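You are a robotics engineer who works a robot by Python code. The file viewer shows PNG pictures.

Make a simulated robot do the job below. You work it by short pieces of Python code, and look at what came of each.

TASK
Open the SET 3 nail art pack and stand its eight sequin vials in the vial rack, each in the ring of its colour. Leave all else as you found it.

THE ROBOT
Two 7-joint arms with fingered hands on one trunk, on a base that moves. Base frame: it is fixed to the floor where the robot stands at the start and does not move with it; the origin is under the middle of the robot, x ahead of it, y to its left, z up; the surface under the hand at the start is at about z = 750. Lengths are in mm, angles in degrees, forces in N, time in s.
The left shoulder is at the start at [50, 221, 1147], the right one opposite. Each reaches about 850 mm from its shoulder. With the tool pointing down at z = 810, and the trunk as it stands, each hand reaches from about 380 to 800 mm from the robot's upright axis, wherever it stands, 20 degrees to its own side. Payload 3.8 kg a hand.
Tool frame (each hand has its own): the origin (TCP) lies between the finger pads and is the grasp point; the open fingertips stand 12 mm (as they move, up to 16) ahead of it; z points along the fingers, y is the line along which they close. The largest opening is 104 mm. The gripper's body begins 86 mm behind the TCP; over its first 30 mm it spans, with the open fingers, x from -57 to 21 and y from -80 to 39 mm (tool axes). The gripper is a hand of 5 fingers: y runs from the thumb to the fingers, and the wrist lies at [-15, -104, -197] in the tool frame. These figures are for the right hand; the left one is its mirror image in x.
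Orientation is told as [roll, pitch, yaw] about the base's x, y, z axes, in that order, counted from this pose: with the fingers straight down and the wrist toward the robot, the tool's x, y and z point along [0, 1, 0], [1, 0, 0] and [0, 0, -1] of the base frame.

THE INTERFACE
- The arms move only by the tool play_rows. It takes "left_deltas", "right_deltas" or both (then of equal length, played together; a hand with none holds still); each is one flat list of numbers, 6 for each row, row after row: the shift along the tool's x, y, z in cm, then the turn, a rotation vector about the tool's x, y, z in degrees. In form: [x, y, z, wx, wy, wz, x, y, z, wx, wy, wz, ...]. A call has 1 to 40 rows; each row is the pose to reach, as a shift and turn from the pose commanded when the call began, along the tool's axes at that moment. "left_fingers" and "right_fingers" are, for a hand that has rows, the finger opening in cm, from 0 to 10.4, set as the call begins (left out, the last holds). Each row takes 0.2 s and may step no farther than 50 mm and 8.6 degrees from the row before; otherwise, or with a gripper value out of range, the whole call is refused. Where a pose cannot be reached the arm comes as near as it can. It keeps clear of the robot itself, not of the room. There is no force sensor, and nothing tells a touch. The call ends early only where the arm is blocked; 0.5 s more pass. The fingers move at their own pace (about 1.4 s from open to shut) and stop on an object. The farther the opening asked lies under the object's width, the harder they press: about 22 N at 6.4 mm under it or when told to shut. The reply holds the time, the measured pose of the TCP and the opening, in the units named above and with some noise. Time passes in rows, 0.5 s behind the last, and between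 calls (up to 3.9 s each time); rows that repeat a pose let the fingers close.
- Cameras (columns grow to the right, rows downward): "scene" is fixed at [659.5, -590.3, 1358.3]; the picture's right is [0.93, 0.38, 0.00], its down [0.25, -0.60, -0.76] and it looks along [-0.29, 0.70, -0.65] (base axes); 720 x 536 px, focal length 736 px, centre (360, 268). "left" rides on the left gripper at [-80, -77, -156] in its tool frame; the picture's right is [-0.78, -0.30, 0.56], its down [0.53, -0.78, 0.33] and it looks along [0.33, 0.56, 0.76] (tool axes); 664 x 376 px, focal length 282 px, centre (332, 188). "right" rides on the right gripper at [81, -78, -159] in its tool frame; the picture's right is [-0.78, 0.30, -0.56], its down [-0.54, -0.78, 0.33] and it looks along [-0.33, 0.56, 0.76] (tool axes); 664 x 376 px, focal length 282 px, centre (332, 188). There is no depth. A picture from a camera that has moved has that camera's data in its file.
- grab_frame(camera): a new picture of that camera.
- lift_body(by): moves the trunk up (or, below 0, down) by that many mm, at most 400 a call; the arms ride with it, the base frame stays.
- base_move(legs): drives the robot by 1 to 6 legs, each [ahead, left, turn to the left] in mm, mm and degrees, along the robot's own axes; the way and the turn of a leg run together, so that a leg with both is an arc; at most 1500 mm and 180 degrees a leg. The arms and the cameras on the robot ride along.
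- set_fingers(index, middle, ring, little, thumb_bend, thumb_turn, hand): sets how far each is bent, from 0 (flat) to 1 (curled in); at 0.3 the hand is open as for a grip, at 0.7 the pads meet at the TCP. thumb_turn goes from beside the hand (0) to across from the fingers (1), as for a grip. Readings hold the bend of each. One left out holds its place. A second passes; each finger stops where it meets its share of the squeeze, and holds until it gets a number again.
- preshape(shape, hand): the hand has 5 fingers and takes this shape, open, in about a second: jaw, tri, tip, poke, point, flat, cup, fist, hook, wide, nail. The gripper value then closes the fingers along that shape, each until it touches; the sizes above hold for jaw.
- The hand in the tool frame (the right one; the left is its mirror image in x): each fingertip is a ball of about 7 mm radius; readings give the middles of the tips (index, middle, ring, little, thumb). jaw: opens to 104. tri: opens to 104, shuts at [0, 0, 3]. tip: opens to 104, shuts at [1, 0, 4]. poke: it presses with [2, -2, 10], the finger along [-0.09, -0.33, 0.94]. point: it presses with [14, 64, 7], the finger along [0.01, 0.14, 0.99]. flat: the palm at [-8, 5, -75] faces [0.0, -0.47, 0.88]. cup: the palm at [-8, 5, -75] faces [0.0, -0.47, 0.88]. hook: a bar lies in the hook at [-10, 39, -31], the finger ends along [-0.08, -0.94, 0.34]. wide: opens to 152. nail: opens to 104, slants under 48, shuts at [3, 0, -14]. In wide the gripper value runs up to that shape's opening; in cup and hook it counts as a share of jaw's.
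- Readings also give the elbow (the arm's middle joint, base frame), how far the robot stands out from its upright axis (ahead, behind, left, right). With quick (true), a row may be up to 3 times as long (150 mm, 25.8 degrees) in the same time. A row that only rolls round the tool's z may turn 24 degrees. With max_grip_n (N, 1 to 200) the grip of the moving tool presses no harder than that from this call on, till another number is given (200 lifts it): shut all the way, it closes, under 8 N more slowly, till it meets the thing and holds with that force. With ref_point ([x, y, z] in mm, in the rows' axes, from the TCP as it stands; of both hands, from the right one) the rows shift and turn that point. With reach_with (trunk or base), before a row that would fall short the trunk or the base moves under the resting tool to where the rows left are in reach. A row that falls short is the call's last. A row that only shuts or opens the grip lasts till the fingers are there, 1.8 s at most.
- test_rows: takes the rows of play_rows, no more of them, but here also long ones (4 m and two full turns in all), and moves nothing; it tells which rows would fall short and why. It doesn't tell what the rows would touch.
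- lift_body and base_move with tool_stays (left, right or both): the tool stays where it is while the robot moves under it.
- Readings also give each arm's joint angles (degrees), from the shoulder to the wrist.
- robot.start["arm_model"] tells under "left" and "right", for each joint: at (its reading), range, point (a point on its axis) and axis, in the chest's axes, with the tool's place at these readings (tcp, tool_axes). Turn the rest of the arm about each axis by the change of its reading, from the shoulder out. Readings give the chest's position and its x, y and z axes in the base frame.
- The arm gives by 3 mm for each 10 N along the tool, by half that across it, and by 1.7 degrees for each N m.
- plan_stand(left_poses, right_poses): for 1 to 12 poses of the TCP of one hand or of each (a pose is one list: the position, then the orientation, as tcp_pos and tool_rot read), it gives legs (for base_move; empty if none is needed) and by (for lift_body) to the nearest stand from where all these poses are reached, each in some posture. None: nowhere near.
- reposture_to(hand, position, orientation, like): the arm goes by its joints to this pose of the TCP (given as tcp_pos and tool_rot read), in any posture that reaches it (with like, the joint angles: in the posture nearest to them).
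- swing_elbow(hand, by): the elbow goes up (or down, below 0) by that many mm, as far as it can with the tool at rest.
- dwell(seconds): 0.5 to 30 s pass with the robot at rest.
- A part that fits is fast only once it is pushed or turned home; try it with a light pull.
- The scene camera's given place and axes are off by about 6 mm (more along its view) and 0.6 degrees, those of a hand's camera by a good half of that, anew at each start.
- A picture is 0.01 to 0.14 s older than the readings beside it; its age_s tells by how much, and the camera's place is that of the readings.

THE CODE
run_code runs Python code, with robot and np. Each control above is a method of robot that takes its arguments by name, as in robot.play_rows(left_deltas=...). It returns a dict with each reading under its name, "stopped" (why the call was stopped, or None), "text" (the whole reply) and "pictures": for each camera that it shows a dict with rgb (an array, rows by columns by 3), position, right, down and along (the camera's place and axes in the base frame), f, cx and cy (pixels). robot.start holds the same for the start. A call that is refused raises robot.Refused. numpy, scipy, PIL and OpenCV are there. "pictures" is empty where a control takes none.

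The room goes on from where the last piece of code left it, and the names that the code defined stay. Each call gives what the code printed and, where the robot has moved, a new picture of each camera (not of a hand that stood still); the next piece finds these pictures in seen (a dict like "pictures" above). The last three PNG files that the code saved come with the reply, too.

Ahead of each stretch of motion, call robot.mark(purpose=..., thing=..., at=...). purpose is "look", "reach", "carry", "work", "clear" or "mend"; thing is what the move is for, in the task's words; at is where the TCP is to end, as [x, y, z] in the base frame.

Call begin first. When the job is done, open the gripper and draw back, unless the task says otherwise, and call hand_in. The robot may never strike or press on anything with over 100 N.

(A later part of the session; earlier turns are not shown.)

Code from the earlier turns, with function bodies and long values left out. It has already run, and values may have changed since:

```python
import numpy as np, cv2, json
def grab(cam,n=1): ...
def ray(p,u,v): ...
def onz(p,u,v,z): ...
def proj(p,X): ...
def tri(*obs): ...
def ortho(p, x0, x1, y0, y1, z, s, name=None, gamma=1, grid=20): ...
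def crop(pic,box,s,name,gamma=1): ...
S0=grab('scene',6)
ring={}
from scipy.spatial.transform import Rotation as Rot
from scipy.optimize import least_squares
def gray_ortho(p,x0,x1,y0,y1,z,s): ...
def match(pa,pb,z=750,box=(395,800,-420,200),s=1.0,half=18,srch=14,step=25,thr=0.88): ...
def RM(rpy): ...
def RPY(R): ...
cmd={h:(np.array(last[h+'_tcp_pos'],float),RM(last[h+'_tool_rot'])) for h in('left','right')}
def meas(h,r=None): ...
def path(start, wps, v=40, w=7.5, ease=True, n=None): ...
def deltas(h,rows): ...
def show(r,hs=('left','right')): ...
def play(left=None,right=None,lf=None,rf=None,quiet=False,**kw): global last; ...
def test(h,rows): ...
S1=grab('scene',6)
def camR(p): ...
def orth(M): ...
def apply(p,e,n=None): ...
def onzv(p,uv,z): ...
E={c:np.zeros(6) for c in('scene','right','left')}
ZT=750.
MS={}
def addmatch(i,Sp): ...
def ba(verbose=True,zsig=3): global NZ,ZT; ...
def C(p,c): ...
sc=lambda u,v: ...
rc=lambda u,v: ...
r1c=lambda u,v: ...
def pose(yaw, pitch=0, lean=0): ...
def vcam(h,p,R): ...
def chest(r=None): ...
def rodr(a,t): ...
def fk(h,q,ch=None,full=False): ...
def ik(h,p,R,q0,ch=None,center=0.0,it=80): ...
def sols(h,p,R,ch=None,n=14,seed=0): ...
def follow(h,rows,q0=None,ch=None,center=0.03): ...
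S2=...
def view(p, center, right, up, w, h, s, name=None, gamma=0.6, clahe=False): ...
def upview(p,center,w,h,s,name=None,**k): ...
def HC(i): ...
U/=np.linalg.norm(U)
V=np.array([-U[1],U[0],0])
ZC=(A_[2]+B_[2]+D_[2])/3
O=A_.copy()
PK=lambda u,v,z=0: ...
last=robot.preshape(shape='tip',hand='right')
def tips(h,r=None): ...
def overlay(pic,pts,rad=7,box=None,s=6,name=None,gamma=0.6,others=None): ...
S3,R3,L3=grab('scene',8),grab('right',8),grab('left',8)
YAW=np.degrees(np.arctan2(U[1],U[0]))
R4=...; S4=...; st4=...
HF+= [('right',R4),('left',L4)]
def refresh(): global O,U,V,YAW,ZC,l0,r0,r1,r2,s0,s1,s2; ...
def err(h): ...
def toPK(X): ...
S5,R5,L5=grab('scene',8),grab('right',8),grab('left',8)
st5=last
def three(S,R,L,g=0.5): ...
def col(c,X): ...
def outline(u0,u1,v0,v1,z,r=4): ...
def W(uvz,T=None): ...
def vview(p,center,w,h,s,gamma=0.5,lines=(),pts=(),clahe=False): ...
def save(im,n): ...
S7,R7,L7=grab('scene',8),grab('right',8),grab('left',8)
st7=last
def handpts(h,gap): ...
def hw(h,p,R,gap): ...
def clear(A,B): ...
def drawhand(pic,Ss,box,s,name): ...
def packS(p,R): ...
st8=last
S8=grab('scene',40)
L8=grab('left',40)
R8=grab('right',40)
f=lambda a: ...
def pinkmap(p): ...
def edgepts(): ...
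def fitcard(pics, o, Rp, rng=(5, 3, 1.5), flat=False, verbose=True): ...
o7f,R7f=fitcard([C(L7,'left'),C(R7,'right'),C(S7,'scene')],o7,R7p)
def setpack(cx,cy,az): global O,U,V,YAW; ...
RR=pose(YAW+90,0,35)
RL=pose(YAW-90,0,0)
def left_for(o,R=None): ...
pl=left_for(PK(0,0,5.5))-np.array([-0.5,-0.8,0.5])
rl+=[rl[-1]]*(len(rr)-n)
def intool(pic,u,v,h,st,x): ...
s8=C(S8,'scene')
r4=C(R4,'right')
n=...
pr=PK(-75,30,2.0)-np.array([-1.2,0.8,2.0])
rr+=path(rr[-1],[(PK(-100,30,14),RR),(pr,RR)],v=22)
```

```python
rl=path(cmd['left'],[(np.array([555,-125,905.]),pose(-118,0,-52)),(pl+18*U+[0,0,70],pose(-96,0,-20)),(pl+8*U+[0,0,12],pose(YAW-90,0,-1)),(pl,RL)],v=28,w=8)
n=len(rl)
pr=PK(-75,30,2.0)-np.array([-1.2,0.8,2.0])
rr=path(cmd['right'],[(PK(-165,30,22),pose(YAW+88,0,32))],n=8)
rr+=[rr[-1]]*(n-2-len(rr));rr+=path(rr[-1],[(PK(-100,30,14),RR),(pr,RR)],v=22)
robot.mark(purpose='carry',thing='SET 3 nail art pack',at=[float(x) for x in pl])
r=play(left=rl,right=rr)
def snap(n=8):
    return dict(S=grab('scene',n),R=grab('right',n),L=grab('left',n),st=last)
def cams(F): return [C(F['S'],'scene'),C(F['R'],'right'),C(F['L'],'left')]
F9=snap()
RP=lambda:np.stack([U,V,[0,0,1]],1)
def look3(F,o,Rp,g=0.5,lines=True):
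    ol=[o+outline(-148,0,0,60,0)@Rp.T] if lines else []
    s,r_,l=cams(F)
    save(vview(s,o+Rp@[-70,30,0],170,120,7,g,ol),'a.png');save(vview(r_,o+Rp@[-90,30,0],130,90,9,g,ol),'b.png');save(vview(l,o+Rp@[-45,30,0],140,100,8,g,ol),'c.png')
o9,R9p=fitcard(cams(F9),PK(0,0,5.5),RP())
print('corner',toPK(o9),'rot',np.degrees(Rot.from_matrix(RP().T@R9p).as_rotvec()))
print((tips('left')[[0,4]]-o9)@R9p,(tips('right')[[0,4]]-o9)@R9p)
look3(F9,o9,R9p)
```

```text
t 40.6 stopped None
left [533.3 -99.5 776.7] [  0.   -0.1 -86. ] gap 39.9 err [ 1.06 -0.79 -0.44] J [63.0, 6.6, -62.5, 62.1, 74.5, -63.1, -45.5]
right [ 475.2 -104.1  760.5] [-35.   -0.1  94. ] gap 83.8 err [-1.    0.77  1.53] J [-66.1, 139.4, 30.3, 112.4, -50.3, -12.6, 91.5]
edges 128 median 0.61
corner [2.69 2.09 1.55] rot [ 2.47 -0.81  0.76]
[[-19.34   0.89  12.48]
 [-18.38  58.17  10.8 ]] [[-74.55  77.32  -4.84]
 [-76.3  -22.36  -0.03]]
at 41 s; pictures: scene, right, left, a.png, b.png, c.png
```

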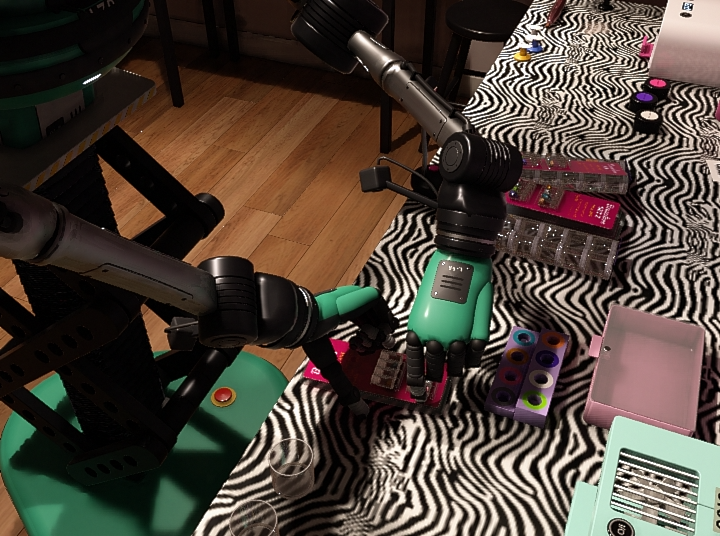

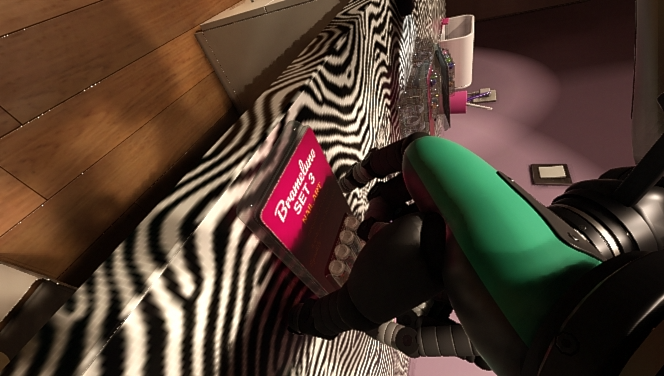

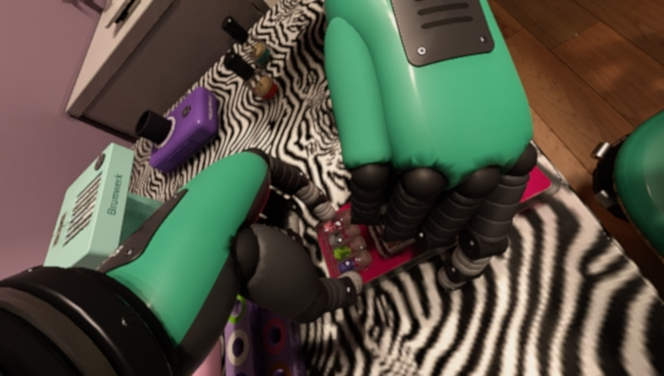

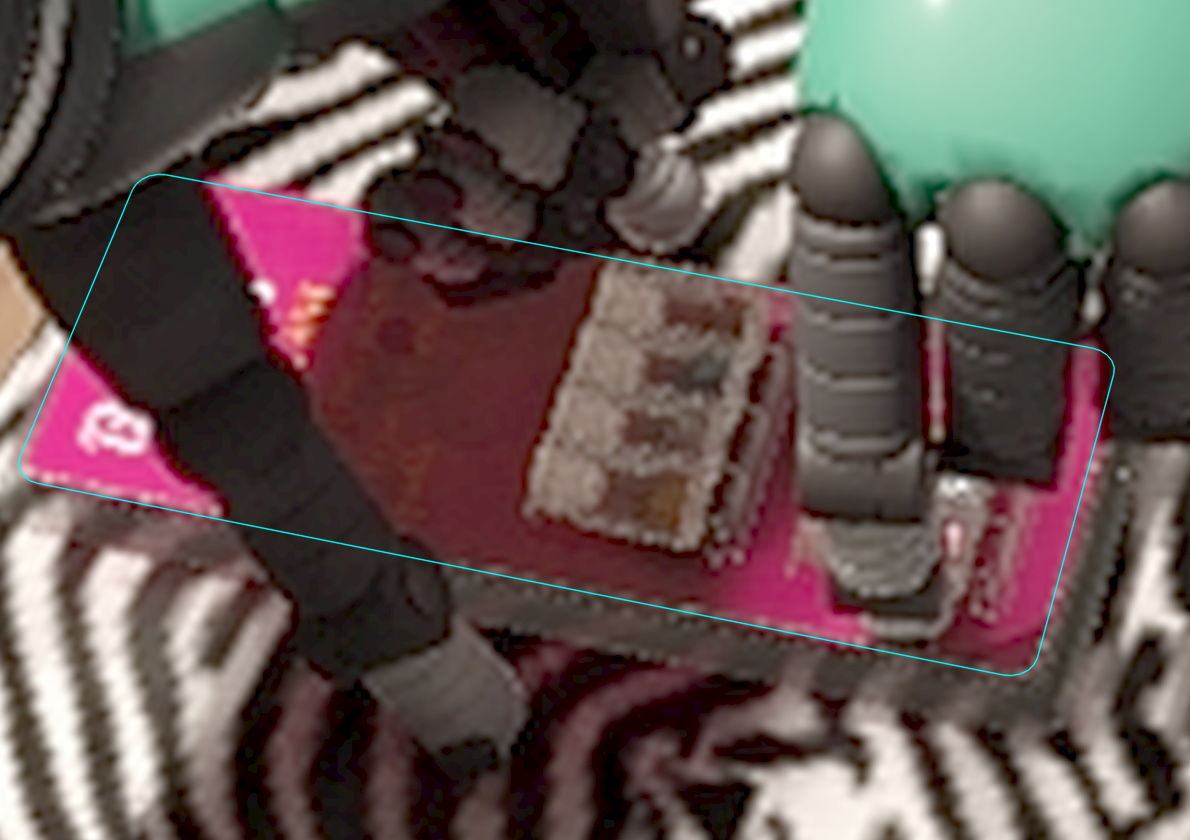

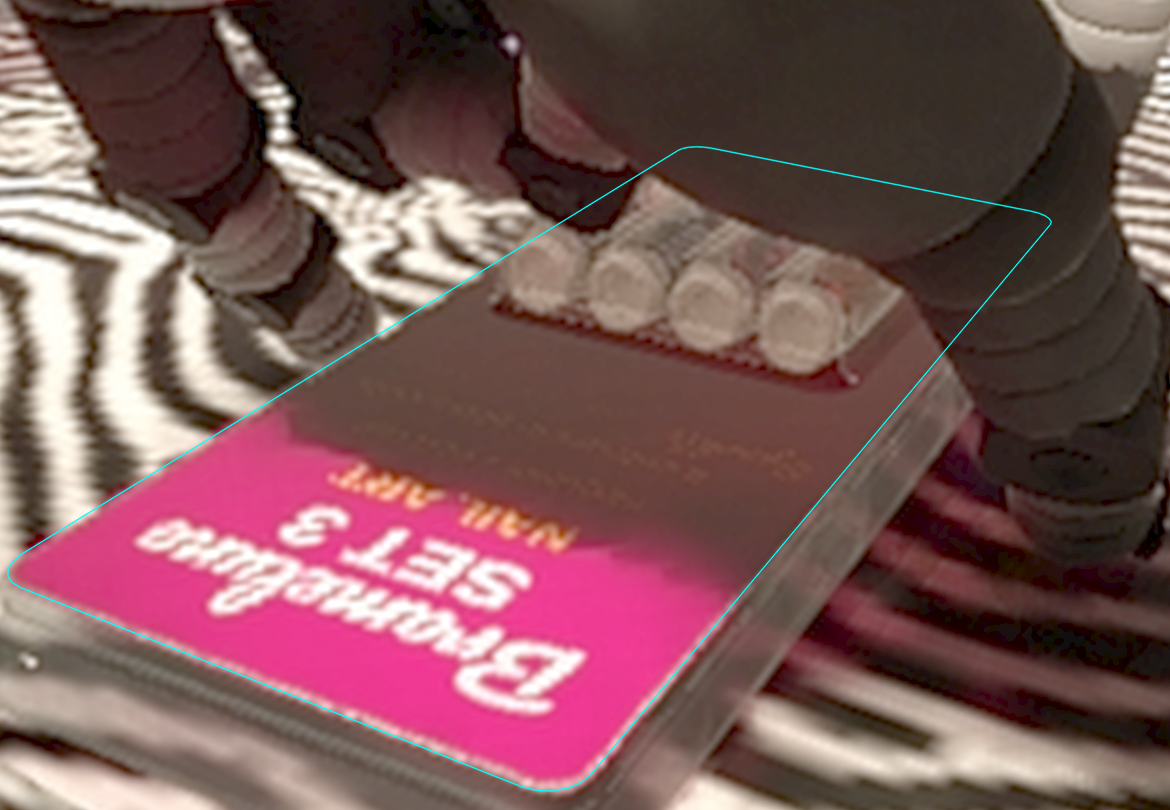

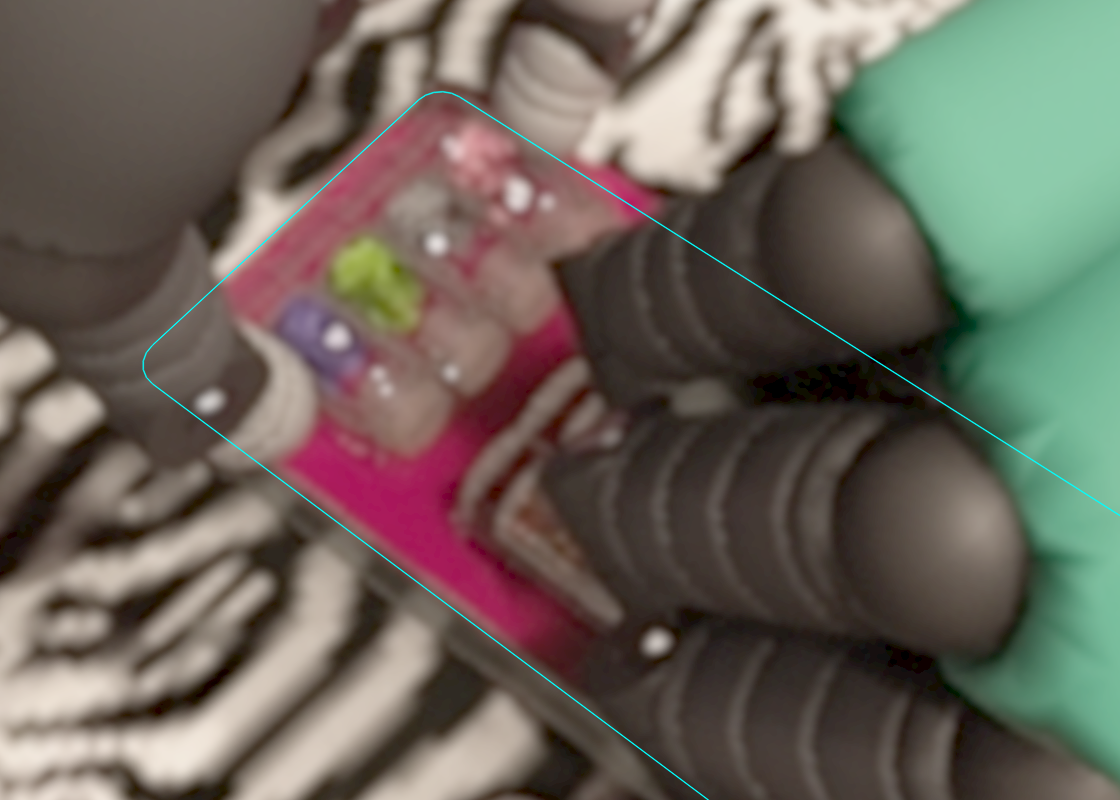

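```python
Sl=[S0,S1,S2,S3,S4,S8]
stack=np.stack([cv2.GaussianBlur(s['rgb'],(0,0),3).astype(float).sum(2) for s in Sl]);best=stack.argmax(0)
Sref=dict(S0);Sref['rgb']=np.take_along_axis(np.stack([s['rgb'] for s in Sl]),best[None,...,None],0)[0]
def addmatch(i,Sp=None,half=12,step=12,thr=0.85):
    c,p=HF[i];M=match(apply(Sref,E['scene']),apply(p,E[c]),z=ZT,step=step,half=half,srch=7,box=(385,800,-420,260),thr=thr)
    if len(M):
        d=M[:,6:8];M=M[np.linalg.norm(d-np.median(d,0),axis=1)<3]
    MS[i]=M;print(i,c,len(M),end='; ')
HF+=[('left',L5),('left',L8),('left',F9['L']),('right',F9['R']),('right',R8)]
for i in range(len(HF)): addmatch(i)
ba()
for i in range(len(HF)): addmatch(i)
ba()
```

```text
0 right 272; 1 left 293; 2 right 200; 3 right 246; 4 right 80; 5 left 40; 6 left 37; 7 left 23; 8 left 41; 9 right 86; 10 right 83; {'scene': array([-3.52, -0.59, -4.56, -0.53,  0.27,  0.49]), 'right': array([-2.51,  1.68,  3.23,  0.18,  0.3 , -0.39]), 'left': array([-0.14, -6.04, -9.7 , -0.34,  0.06,  0.34])} 749.1740125391648
sd [0.69 0.47 0.73 0.03 0.05 0.04 0.27 0.26 0.29 0.06 0.03 0.04 0.34 0.32 0.27 0.06 0.06 0.05 0.25]
[0.08, 0.07, 0.06, 0.08, 0.11, 0.15, 0.2, 0.13, 0.08, 0.17, 0.13]
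[[-0.29 -0.67 -0.24 -0.08  0.07 -0.07]
 [ 0.31 -0.13 -0.45 -0.05  0.02  0.03]
 [-0.51 -0.03  0.33  0.   -0.01  0.02]
 [-0.72  0.42 -0.02  0.08  0.02 -0.01]
 [-0.12 -0.4  -1.03 -0.1   0.02 -0.  ]
 [-0.73 -0.3   0.57 -0.06  0.03  0.06]
 [-0.   -0.38  0.45 -0.02 -0.03 -0.03]
 [ 0.98  0.24 -0.29  0.02 -0.07  0.03]
 [ 0.69  0.34 -0.01  0.03 -0.    0.01]
 [-0.01  0.43 -0.06 -0.01  0.06  0.01]
 [ 0.43  0.49  0.74  0.05 -0.03  0.09]]
0 right 269; 1 left 286; 2 right 194; 3 right 242; 4 right 80; 5 left 37; 6 left 40; 7 left 112; 8 left 40; 9 right 80; 10 right 93; {'scene': array([-3.33, -0.89, -4.41, -0.56,  0.25,  0.49]), 'right': array([-2.7 ,  1.53,  3.21,  0.16,  0.31, -0.41]), 'left': array([-0.21, -6.11, -9.65, -0.36,  0.12,  0.32])} 749.0835093111002
sd [0.62 0.45 0.72 0.03 0.05 0.04 0.26 0.25 0.29 0.05 0.03 0.04 0.3  0.29 0.26 0.05 0.05 0.04 0.24]
[0.09, 0.06, 0.07, 0.07, 0.15, 0.13, 0.12, 0.08, 0.09, 0.14, 0.14]
[[-0.31 -0.65 -0.29 -0.08  0.07 -0.06]
 [ 0.34 -0.01 -0.55 -0.01  0.01  0.02]
 [-0.53 -0.14  0.29  0.   -0.01  0.04]
 [-0.74  0.46 -0.02  0.09  0.02 -0.01]
 [-0.17 -0.48 -0.98 -0.09  0.02  0.01]
 [-0.72 -0.32  0.7  -0.07  0.03  0.04]
 [-0.04 -0.37  0.55 -0.03 -0.03 -0.05]
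 [ 1.13  0.12 -0.43  0.02  0.    0.09]
 [ 0.71  0.34  0.05  0.01 -0.01 -0.  ]
 [ 0.02  0.51 -0.09  0.    0.07  0.01]
 [ 0.34  0.54  0.77  0.04 -0.04  0.06]]
at 41 s; pictures: none, as the robot has not moved
```

```python
def ba2():
    n=len(HF)
    def und(uv,p,k):
        c=np.array([p['cx'],p['cy']]);d=(uv-c)/p['f'];r2=(d**2).sum(1,keepdims=True)
        return c+p['f']*d*(1+k[0]/100+k[1]/100*r2)
    def res(x,split=False):
        e=dict(scene=x[:6],right=x[6:12],left=x[12:18]);z=750+x[18];K=dict(scene=x[19:21],right=x[21:23],left=x[23:25]);nz=x[25:].reshape(n,6)
        s=apply(S0,e['scene']);o=[]
        for i,M in MS.items():
            c,p=HF[i];cm=apply(p,e[c],nz[i])
            d=(onzv(s,und(M[:,:2],S0,K['scene']),z)-onzv(cm,und(M[:,2:4],p,K[c]),z))[:,:2].ravel()/0.4
            o.append(d/(1+(d/2)**2)**0.5*min(1,(60/len(M))**.5) if not split else d*0.4)
        if split: return o
        o+=[x[:3]/[4,4,6],x[3:6]/0.5,x[6:9]/3.5,x[9:12]/0.35,x[12:15]/3.5,x[15:18]/0.35,[x[18]/3],x[19:25]/2,(nz[:,:3]/0.5).ravel(),(nz[:,3:]/0.08).ravel()]
        return np.concatenate(o)
    x0=np.r_[E['scene'],E['right'],E['left'],ZT-750,np.zeros(6),NZ.ravel()]
    so=least_squares(res,x0);x=so.x;sd=np.sqrt(np.diag(np.linalg.inv(so.jac.T@so.jac)))
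    print(x[:19]);print(x[19:25],sd[19:25]);print([round(float(np.median(abs(d))),2) for d in res(x,True)]);print(x[25:].reshape(n,6))
ba2()
F=F9;s,r_,l=cams(F)
overlay(l,np.vstack([tips('left')[[0,4]],tips('right')[[0]]]),name='a.png',gamma=0.5,s=6,rad=7.5)
overlay(r_,np.vstack([tips('right')[[0,4]]]),name='b.png',gamma=0.5,s=6,rad=7.5)
overlay(s,np.vstack([tips('left')[[0]],tips('right')[[0,4]]]),name='c.png',gamma=0.5,s=9,rad=7.5)
```

```text
[-2.94 -0.82 -2.4  -0.55  0.22  0.48 -2.68  1.59  3.53  0.17  0.3  -0.41 -0.15 -6.06 -9.59 -0.36  0.1   0.3  -0.89]
[ 0.22  0.37  0.09  0.01  0.06 -0.03] [0.29 0.46 0.11 0.09 0.16 0.15]
[0.08, 0.05, 0.06, 0.06, 0.14, 0.12, 0.13, 0.07, 0.08, 0.14, 0.14]
[[-0.31 -0.75 -0.54 -0.05  0.05 -0.06]
 [ 0.38 -0.01 -0.57  0.    0.    0.01]
 [-0.61 -0.07  0.38  0.01 -0.01  0.05]
 [-0.88  0.49  0.04  0.08  0.01 -0.04]
 [-0.15 -0.5  -1.   -0.09  0.01  0.02]
 [-0.78 -0.29  0.84 -0.07  0.05  0.04]
 [-0.04 -0.4   0.58 -0.01 -0.04 -0.05]
 [ 1.26  0.11 -0.51  0.01  0.01  0.08]
 [ 0.77  0.33  0.04  0.02 -0.   -0.  ]
 [ 0.01  0.54 -0.06  0.    0.06  0.02]
 [ 0.38  0.58  0.79  0.03 -0.04  0.06]]
at 41 s; pictures: a.png, b.png, c.png
```

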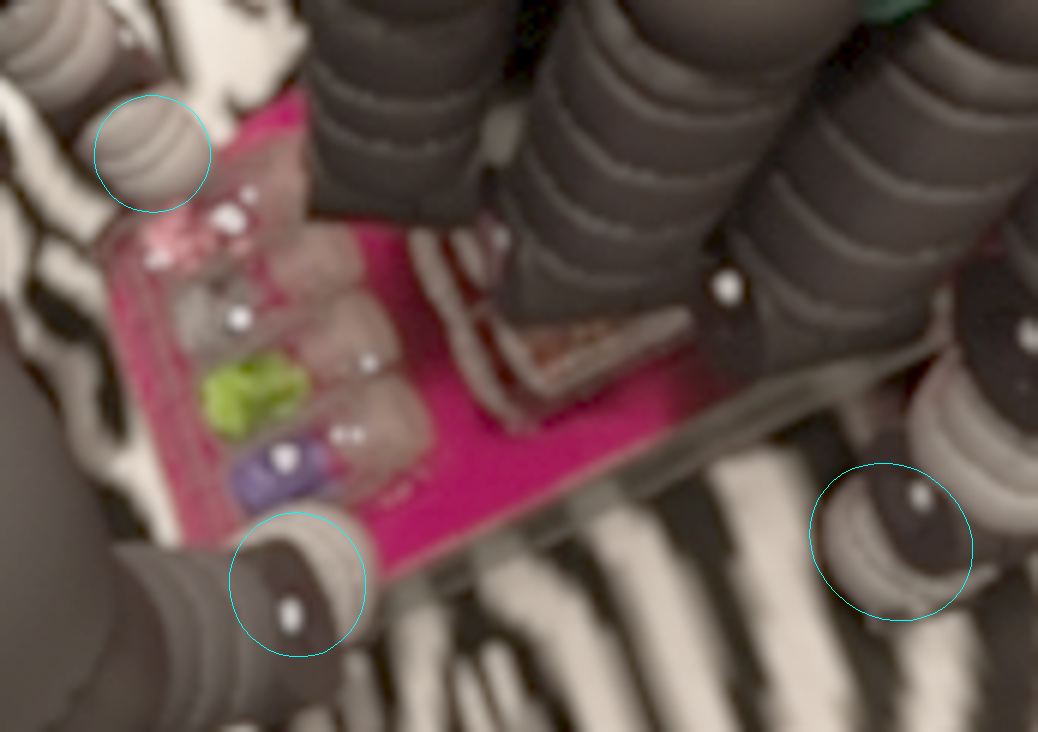

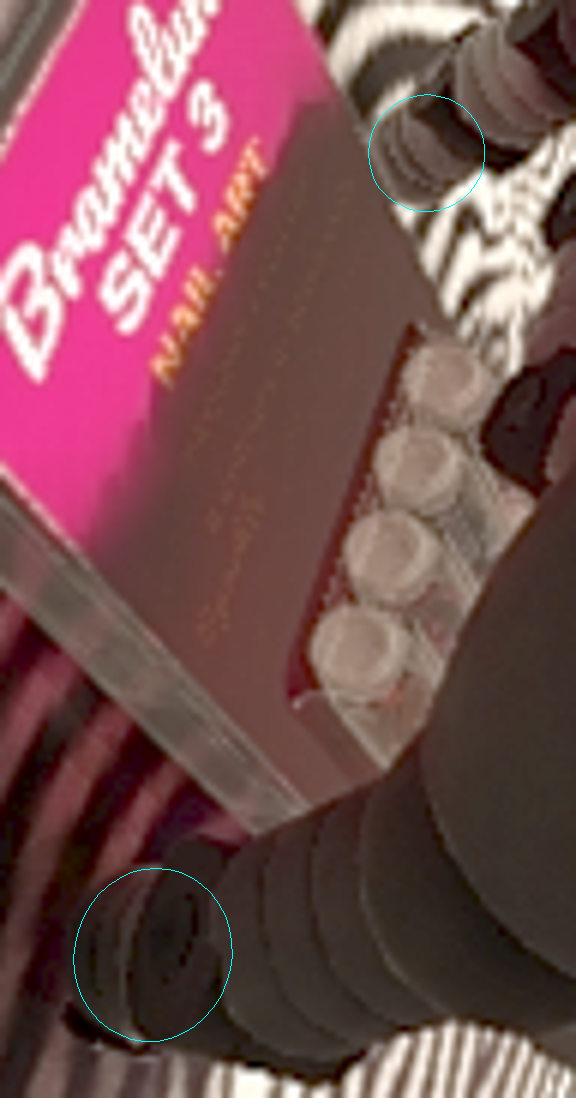

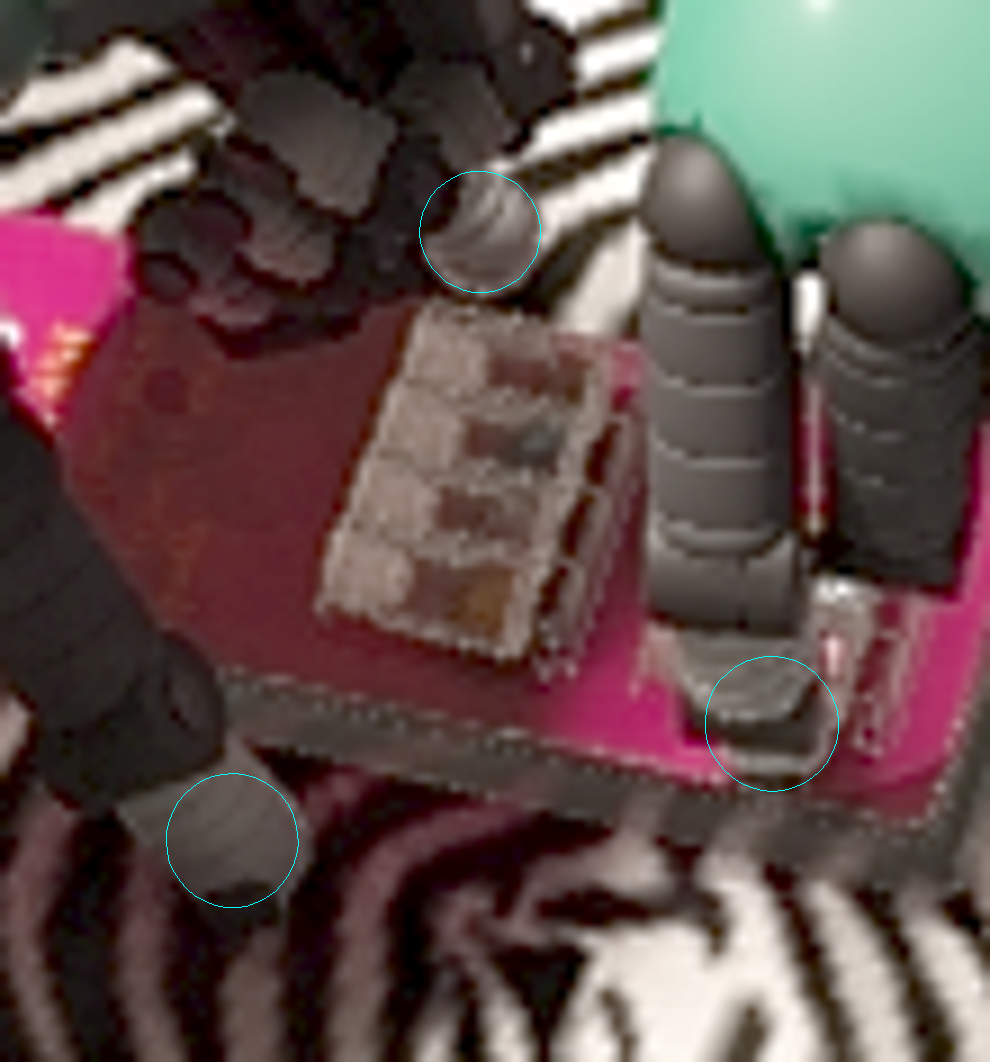

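```python
Osave=(O.copy(),U.copy(),V.copy(),YAW);refresh();O0,U0,V0=O.copy(),U.copy(),V.copy();O,U,V,YAW=Osave;O[2]=ZC
print(ZC-ZT,{k:v.round(1).tolist() for k,v in ring.items()})
o9,R9p=fitcard(cams(F9),o9,R9p,rng=(3,2,1.5))
print('corner',toPK(o9),'rot',np.degrees(Rot.from_matrix(RP().T@R9p).as_rotvec()))
print((tips('left')[[0,4]]-o9)@R9p,(tips('right')[[0,4]]-o9)@R9p,tips('right')[[0,4],2]-ZT)
print('bottom corners z',(o9+np.array([[4,0,-10.6],[4,60,-10.6],[-152,0,-10.6],[-152,60,-10.6]])@R9p.T)[:,2]-ZT)
o7f,R7f=fitcard([C(L7,'left'),C(R7,'right'),C(S7,'scene')],o7f,R7f);print((tips('left',st7)[[0,4]]-o7f)@R7f,(tips('right',st7)[[0,4]]-o7f)@R7f)
o5f,R5f=fitcard([C(L5,'left'),C(R5,'right'),C(S5,'scene')],O0,np.stack([U0,V0,[0,0,1]],1));print((tips('left',st5)[[0,4]]-o5f)@R5f,(tips('right',st5)[[0,4]]-o5f)@R5f)
look3(F9,o9,R9p)
```

```text
O [ 524.23 -171.81  759.83] ZT 749.0835093111002 -17.717438317888828
10.741724258356157 {'teal': [613.9, 0.3, 764.2], 'gold': [613.4, -29.6, 764.1], 'pink': [612.7, -59.7, 764.3], 'grey': [612.0, -89.6, 764.3], 'peach': [644.9, -0.3, 772.8], 'purple': [644.4, -30.3, 773.2], 'white': [643.7, -60.2, 773.1], 'green': [643.1, -90.2, 773.4]}
edges 130 median 0.61
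corner [2.44 2.25 1.41] rot [ 2.77 -0.77  0.91]
[[-19.11   0.81  11.75]
 [-18.    58.07   9.77]] [[-74.12  77.28  -6.01]
 [-76.12 -22.36  -0.68]] [8.86 9.34]
bottom corners z [ 1.62  4.52 -0.54  2.36]
edges 107 median 0.55
[[-20.3    0.7   10.82]
 [-19.13  56.91  10.63]] [[-97.57  62.68  -5.25]
 [-98.24  -8.47  -2.29]]
edges 95 median 0.49
[[-20.34  -1.45  11.42]
 [-19.18  57.34  10.53]] [[-97.53  63.69  -0.98]
 [-97.72  -7.21   0.95]]
at 41 s; pictures: a.png, b.png, c.png
```

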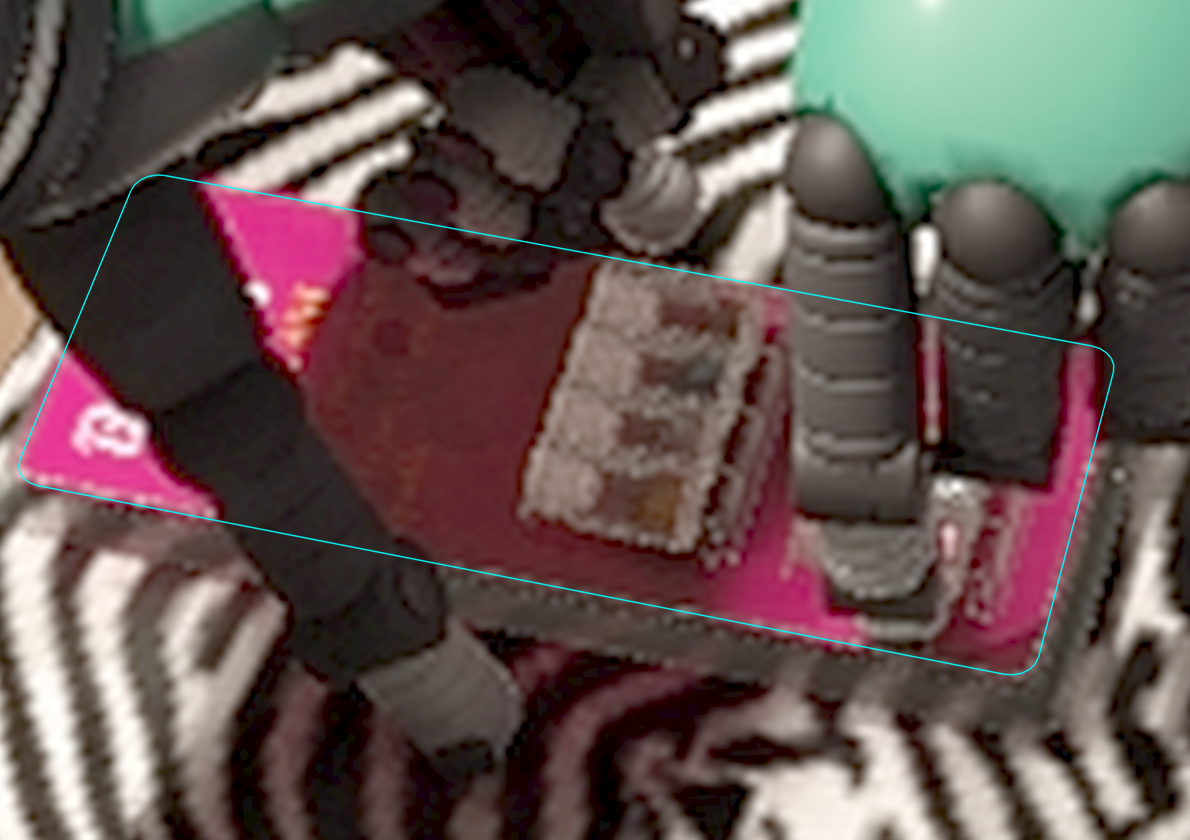

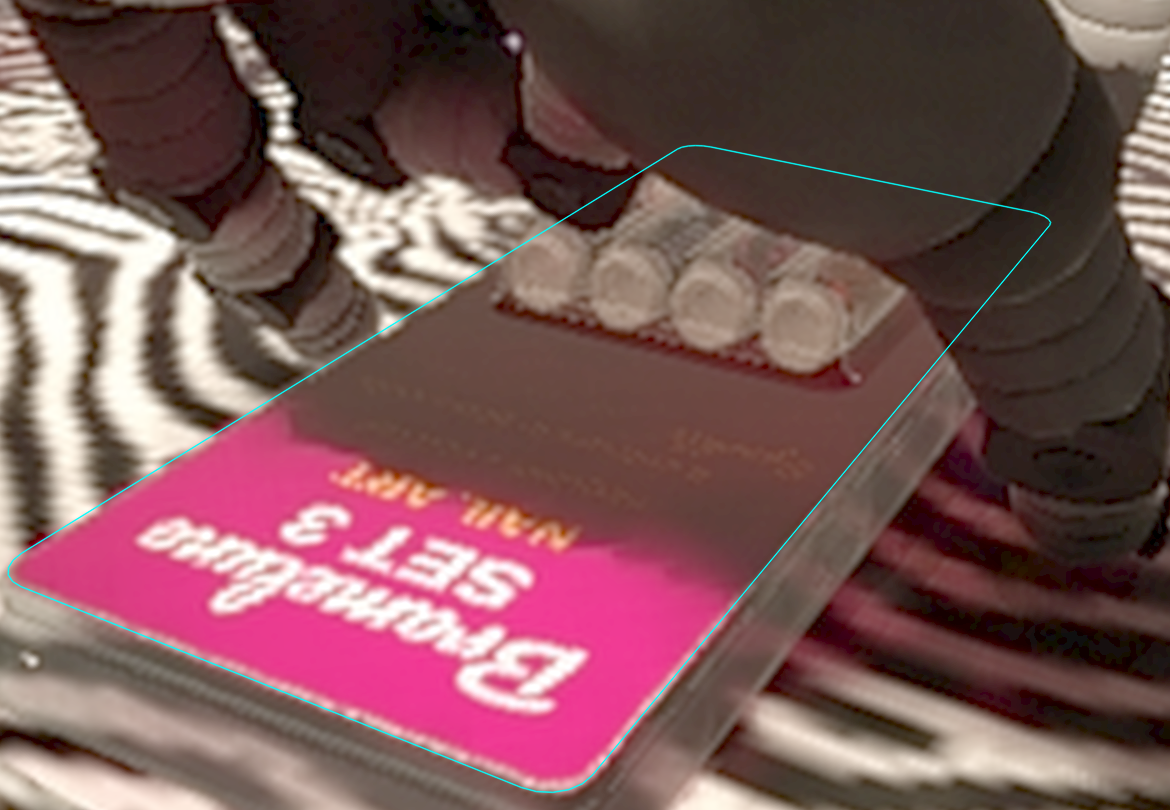

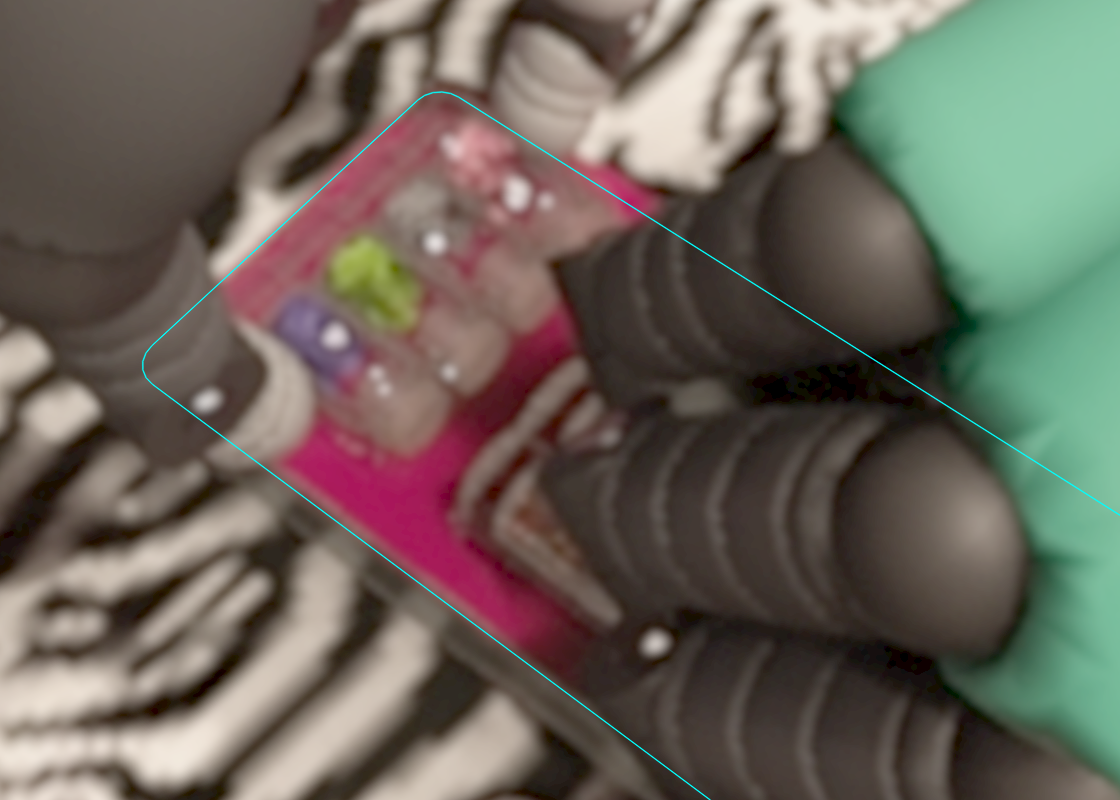

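```python
robot.mark(purpose='work',thing='SET 3 nail art pack',at=[float(x) for x in cmd['left'][0]+[0,0,10]])
r=play(left=[(cmd['left'][0]+[0,0,1.5],RL)],right=[(cmd['right'][0]+2*V,RR)])
r=play(right=[cmd['right']],rf=0,max_grip_n=30);show(r,['left'])
print(toPK(tips('left')[[0,4]]),toPK(tips('right')[[0,4]]))
r=play(left=path(cmd['left'],[(cmd['left'][0]+[0,0,8],RL)],n=4,ease=False));show(r,['right'])
print(toPK(tips('left')[[0,4]]),toPK(tips('right')[[0,4]]))
F10=snap();look3(F10,o9,R9p,lines=False)
```

```text
t 41.1 stopped None
left [ 533.  -100.   778.7] [  0.1  -0.1 -86. ] gap 39.9 err [ 0.76 -1.29  0.06] J [63.1, 6.7, -62.4, 62.4, 74.4, -63.2, -45.3]
right [ 474.2 -102.6  760.5] [-35.   -0.1  94. ] gap 84.1 err [-1.86  0.27  1.53] J [-66.0, 140.0, 30.1, 112.5, -49.5, -13.0, 91.3]
t 41.8 stopped None
right [ 473.9 -102.3  760.8] [-35.   -0.1  94. ] gap 66.6 err [-2.16  0.57  1.83] J [-66.0, 139.9, 30.1, 112.6, -49.5, -13.0, 91.3]
t 41.8 stopped None
left [533.1 -99.6 778.7] [  0.   -0.1 -86. ] gap 39.9 err [ 0.86 -0.89  0.06] J [63.1, 6.7, -62.4, 62.4, 74.4, -63.2, -45.3]
[[-17.03   2.1   14.92]
 [-16.83  59.4   15.72]] [[-72.76  73.15  -1.46]
 [-73.13 -10.45  -0.89]]
t 43.1 stopped None
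left [532.9 -99.  785.5] [  0.   -0.2 -85.9] gap 39.5 err [ 0.66 -0.29 -1.14] J [63.4, 7.1, -62.2, 63.5, 74.5, -63.9, -44.6]
t 43.1 stopped None
right [ 474.8 -102.5  763.4] [-35.2  -0.2  94. ] gap 55.0 err [-1.26  0.37  4.43] J [-65.5, 140.1, 29.8, 112.9, -49.1, -13.3, 91.2]
[[-17.54   2.7   20.77]
 [-18.14  60.11  22.97]] [[-72.35  66.19   0.85]
 [-71.86  -5.41   1.81]]
at 43 s; pictures: scene, right, left, a.png, b.png, c.png
```

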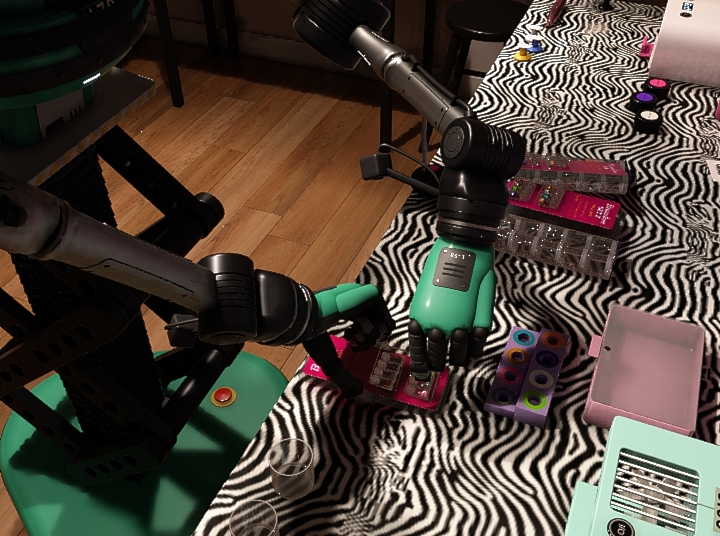

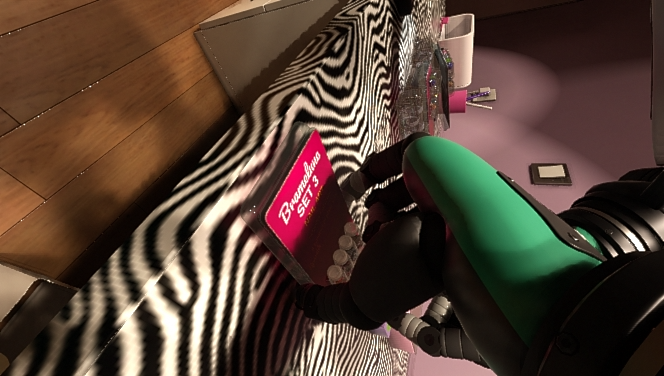

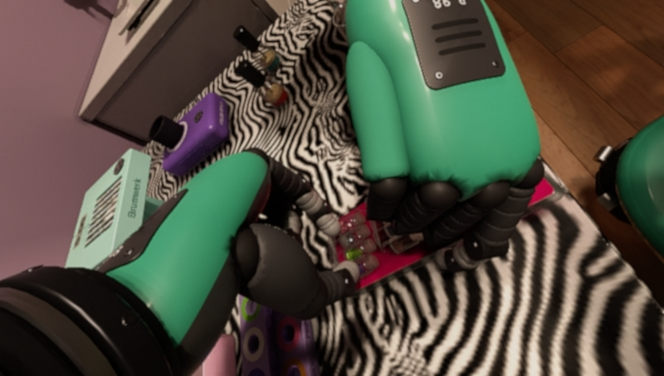

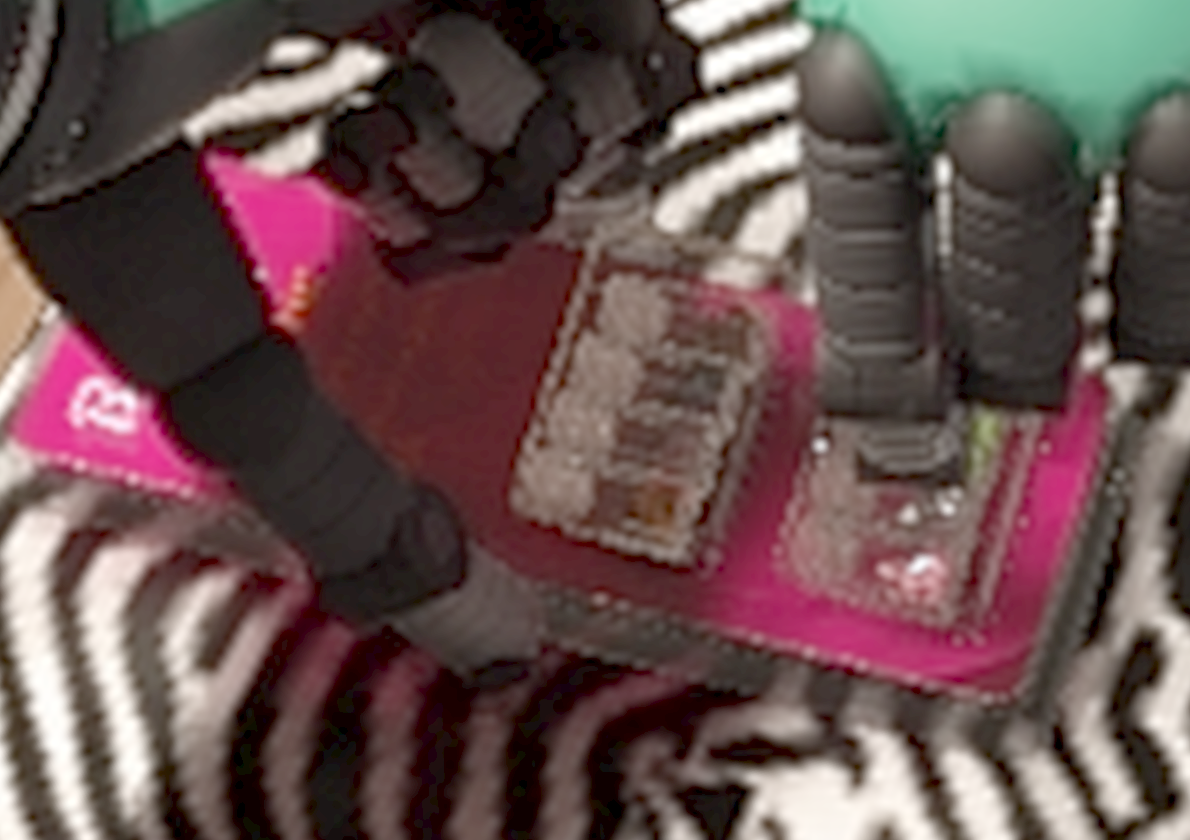

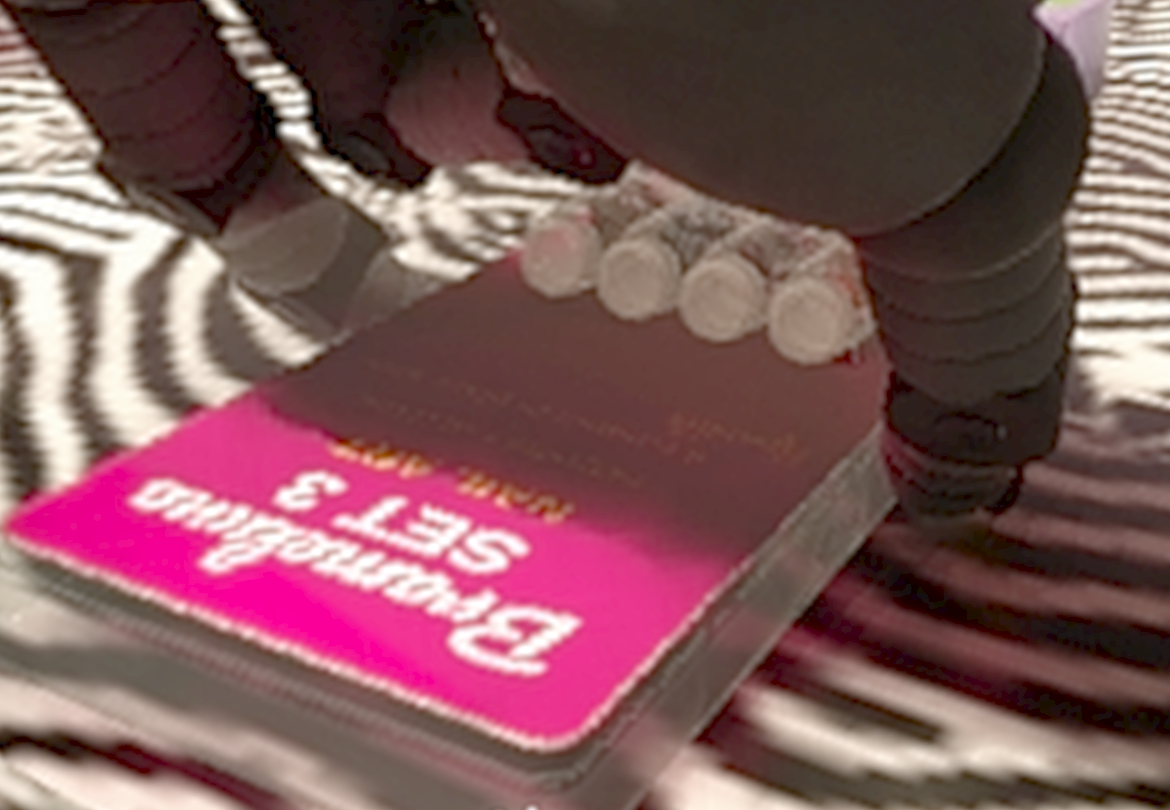

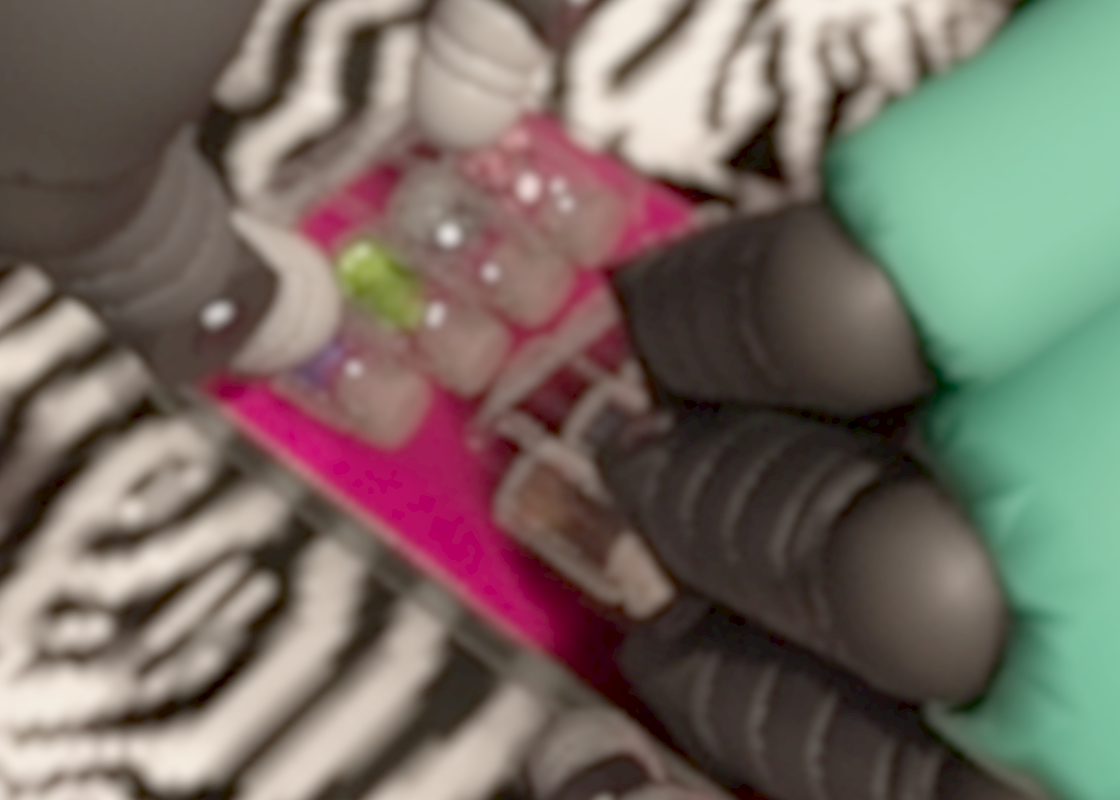

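```python
def now():
    global last
    r=robot.grab_frame(camera='scene')
    if 'left_tcp_pos' in r: last=r
    return r
r=now();print(r['text']);show(last)
F11=snap(20)
print(toPK(tips('left')[[0,4]]),toPK(tips('right')[[0,4]]))
s,r_,l=cams(F11)
save(vview(s,PK(-50,30,5),130,100,10,0.45),'a.png')
save(vview(r_,PK(-100,35,5),130,90,10,0.45),'b.png')
save(vview(l,PK(-60,40,5),190,120,7,0.5),'c.png')
```

```text
taken
t 43.1 stopped None
left [532.9 -99.  785.5] [  0.   -0.2 -85.9] gap 39.5 err [ 0.66 -0.29 -1.14] J [63.4, 7.1, -62.2, 63.5, 74.5, -63.9, -44.6]
right [ 474.8 -102.5  763.4] [-35.2  -0.2  94. ] gap 55.0 err [-1.26  0.37  4.43] J [-65.5, 140.1, 29.8, 112.9, -49.1, -13.3, 91.2]
[[-17.54   2.7   20.77]
 [-18.14  60.11  22.97]] [[-72.35  66.19   0.85]
 [-71.86  -5.41   1.81]]
at 43 s; pictures: a.png, b.png, c.png
```

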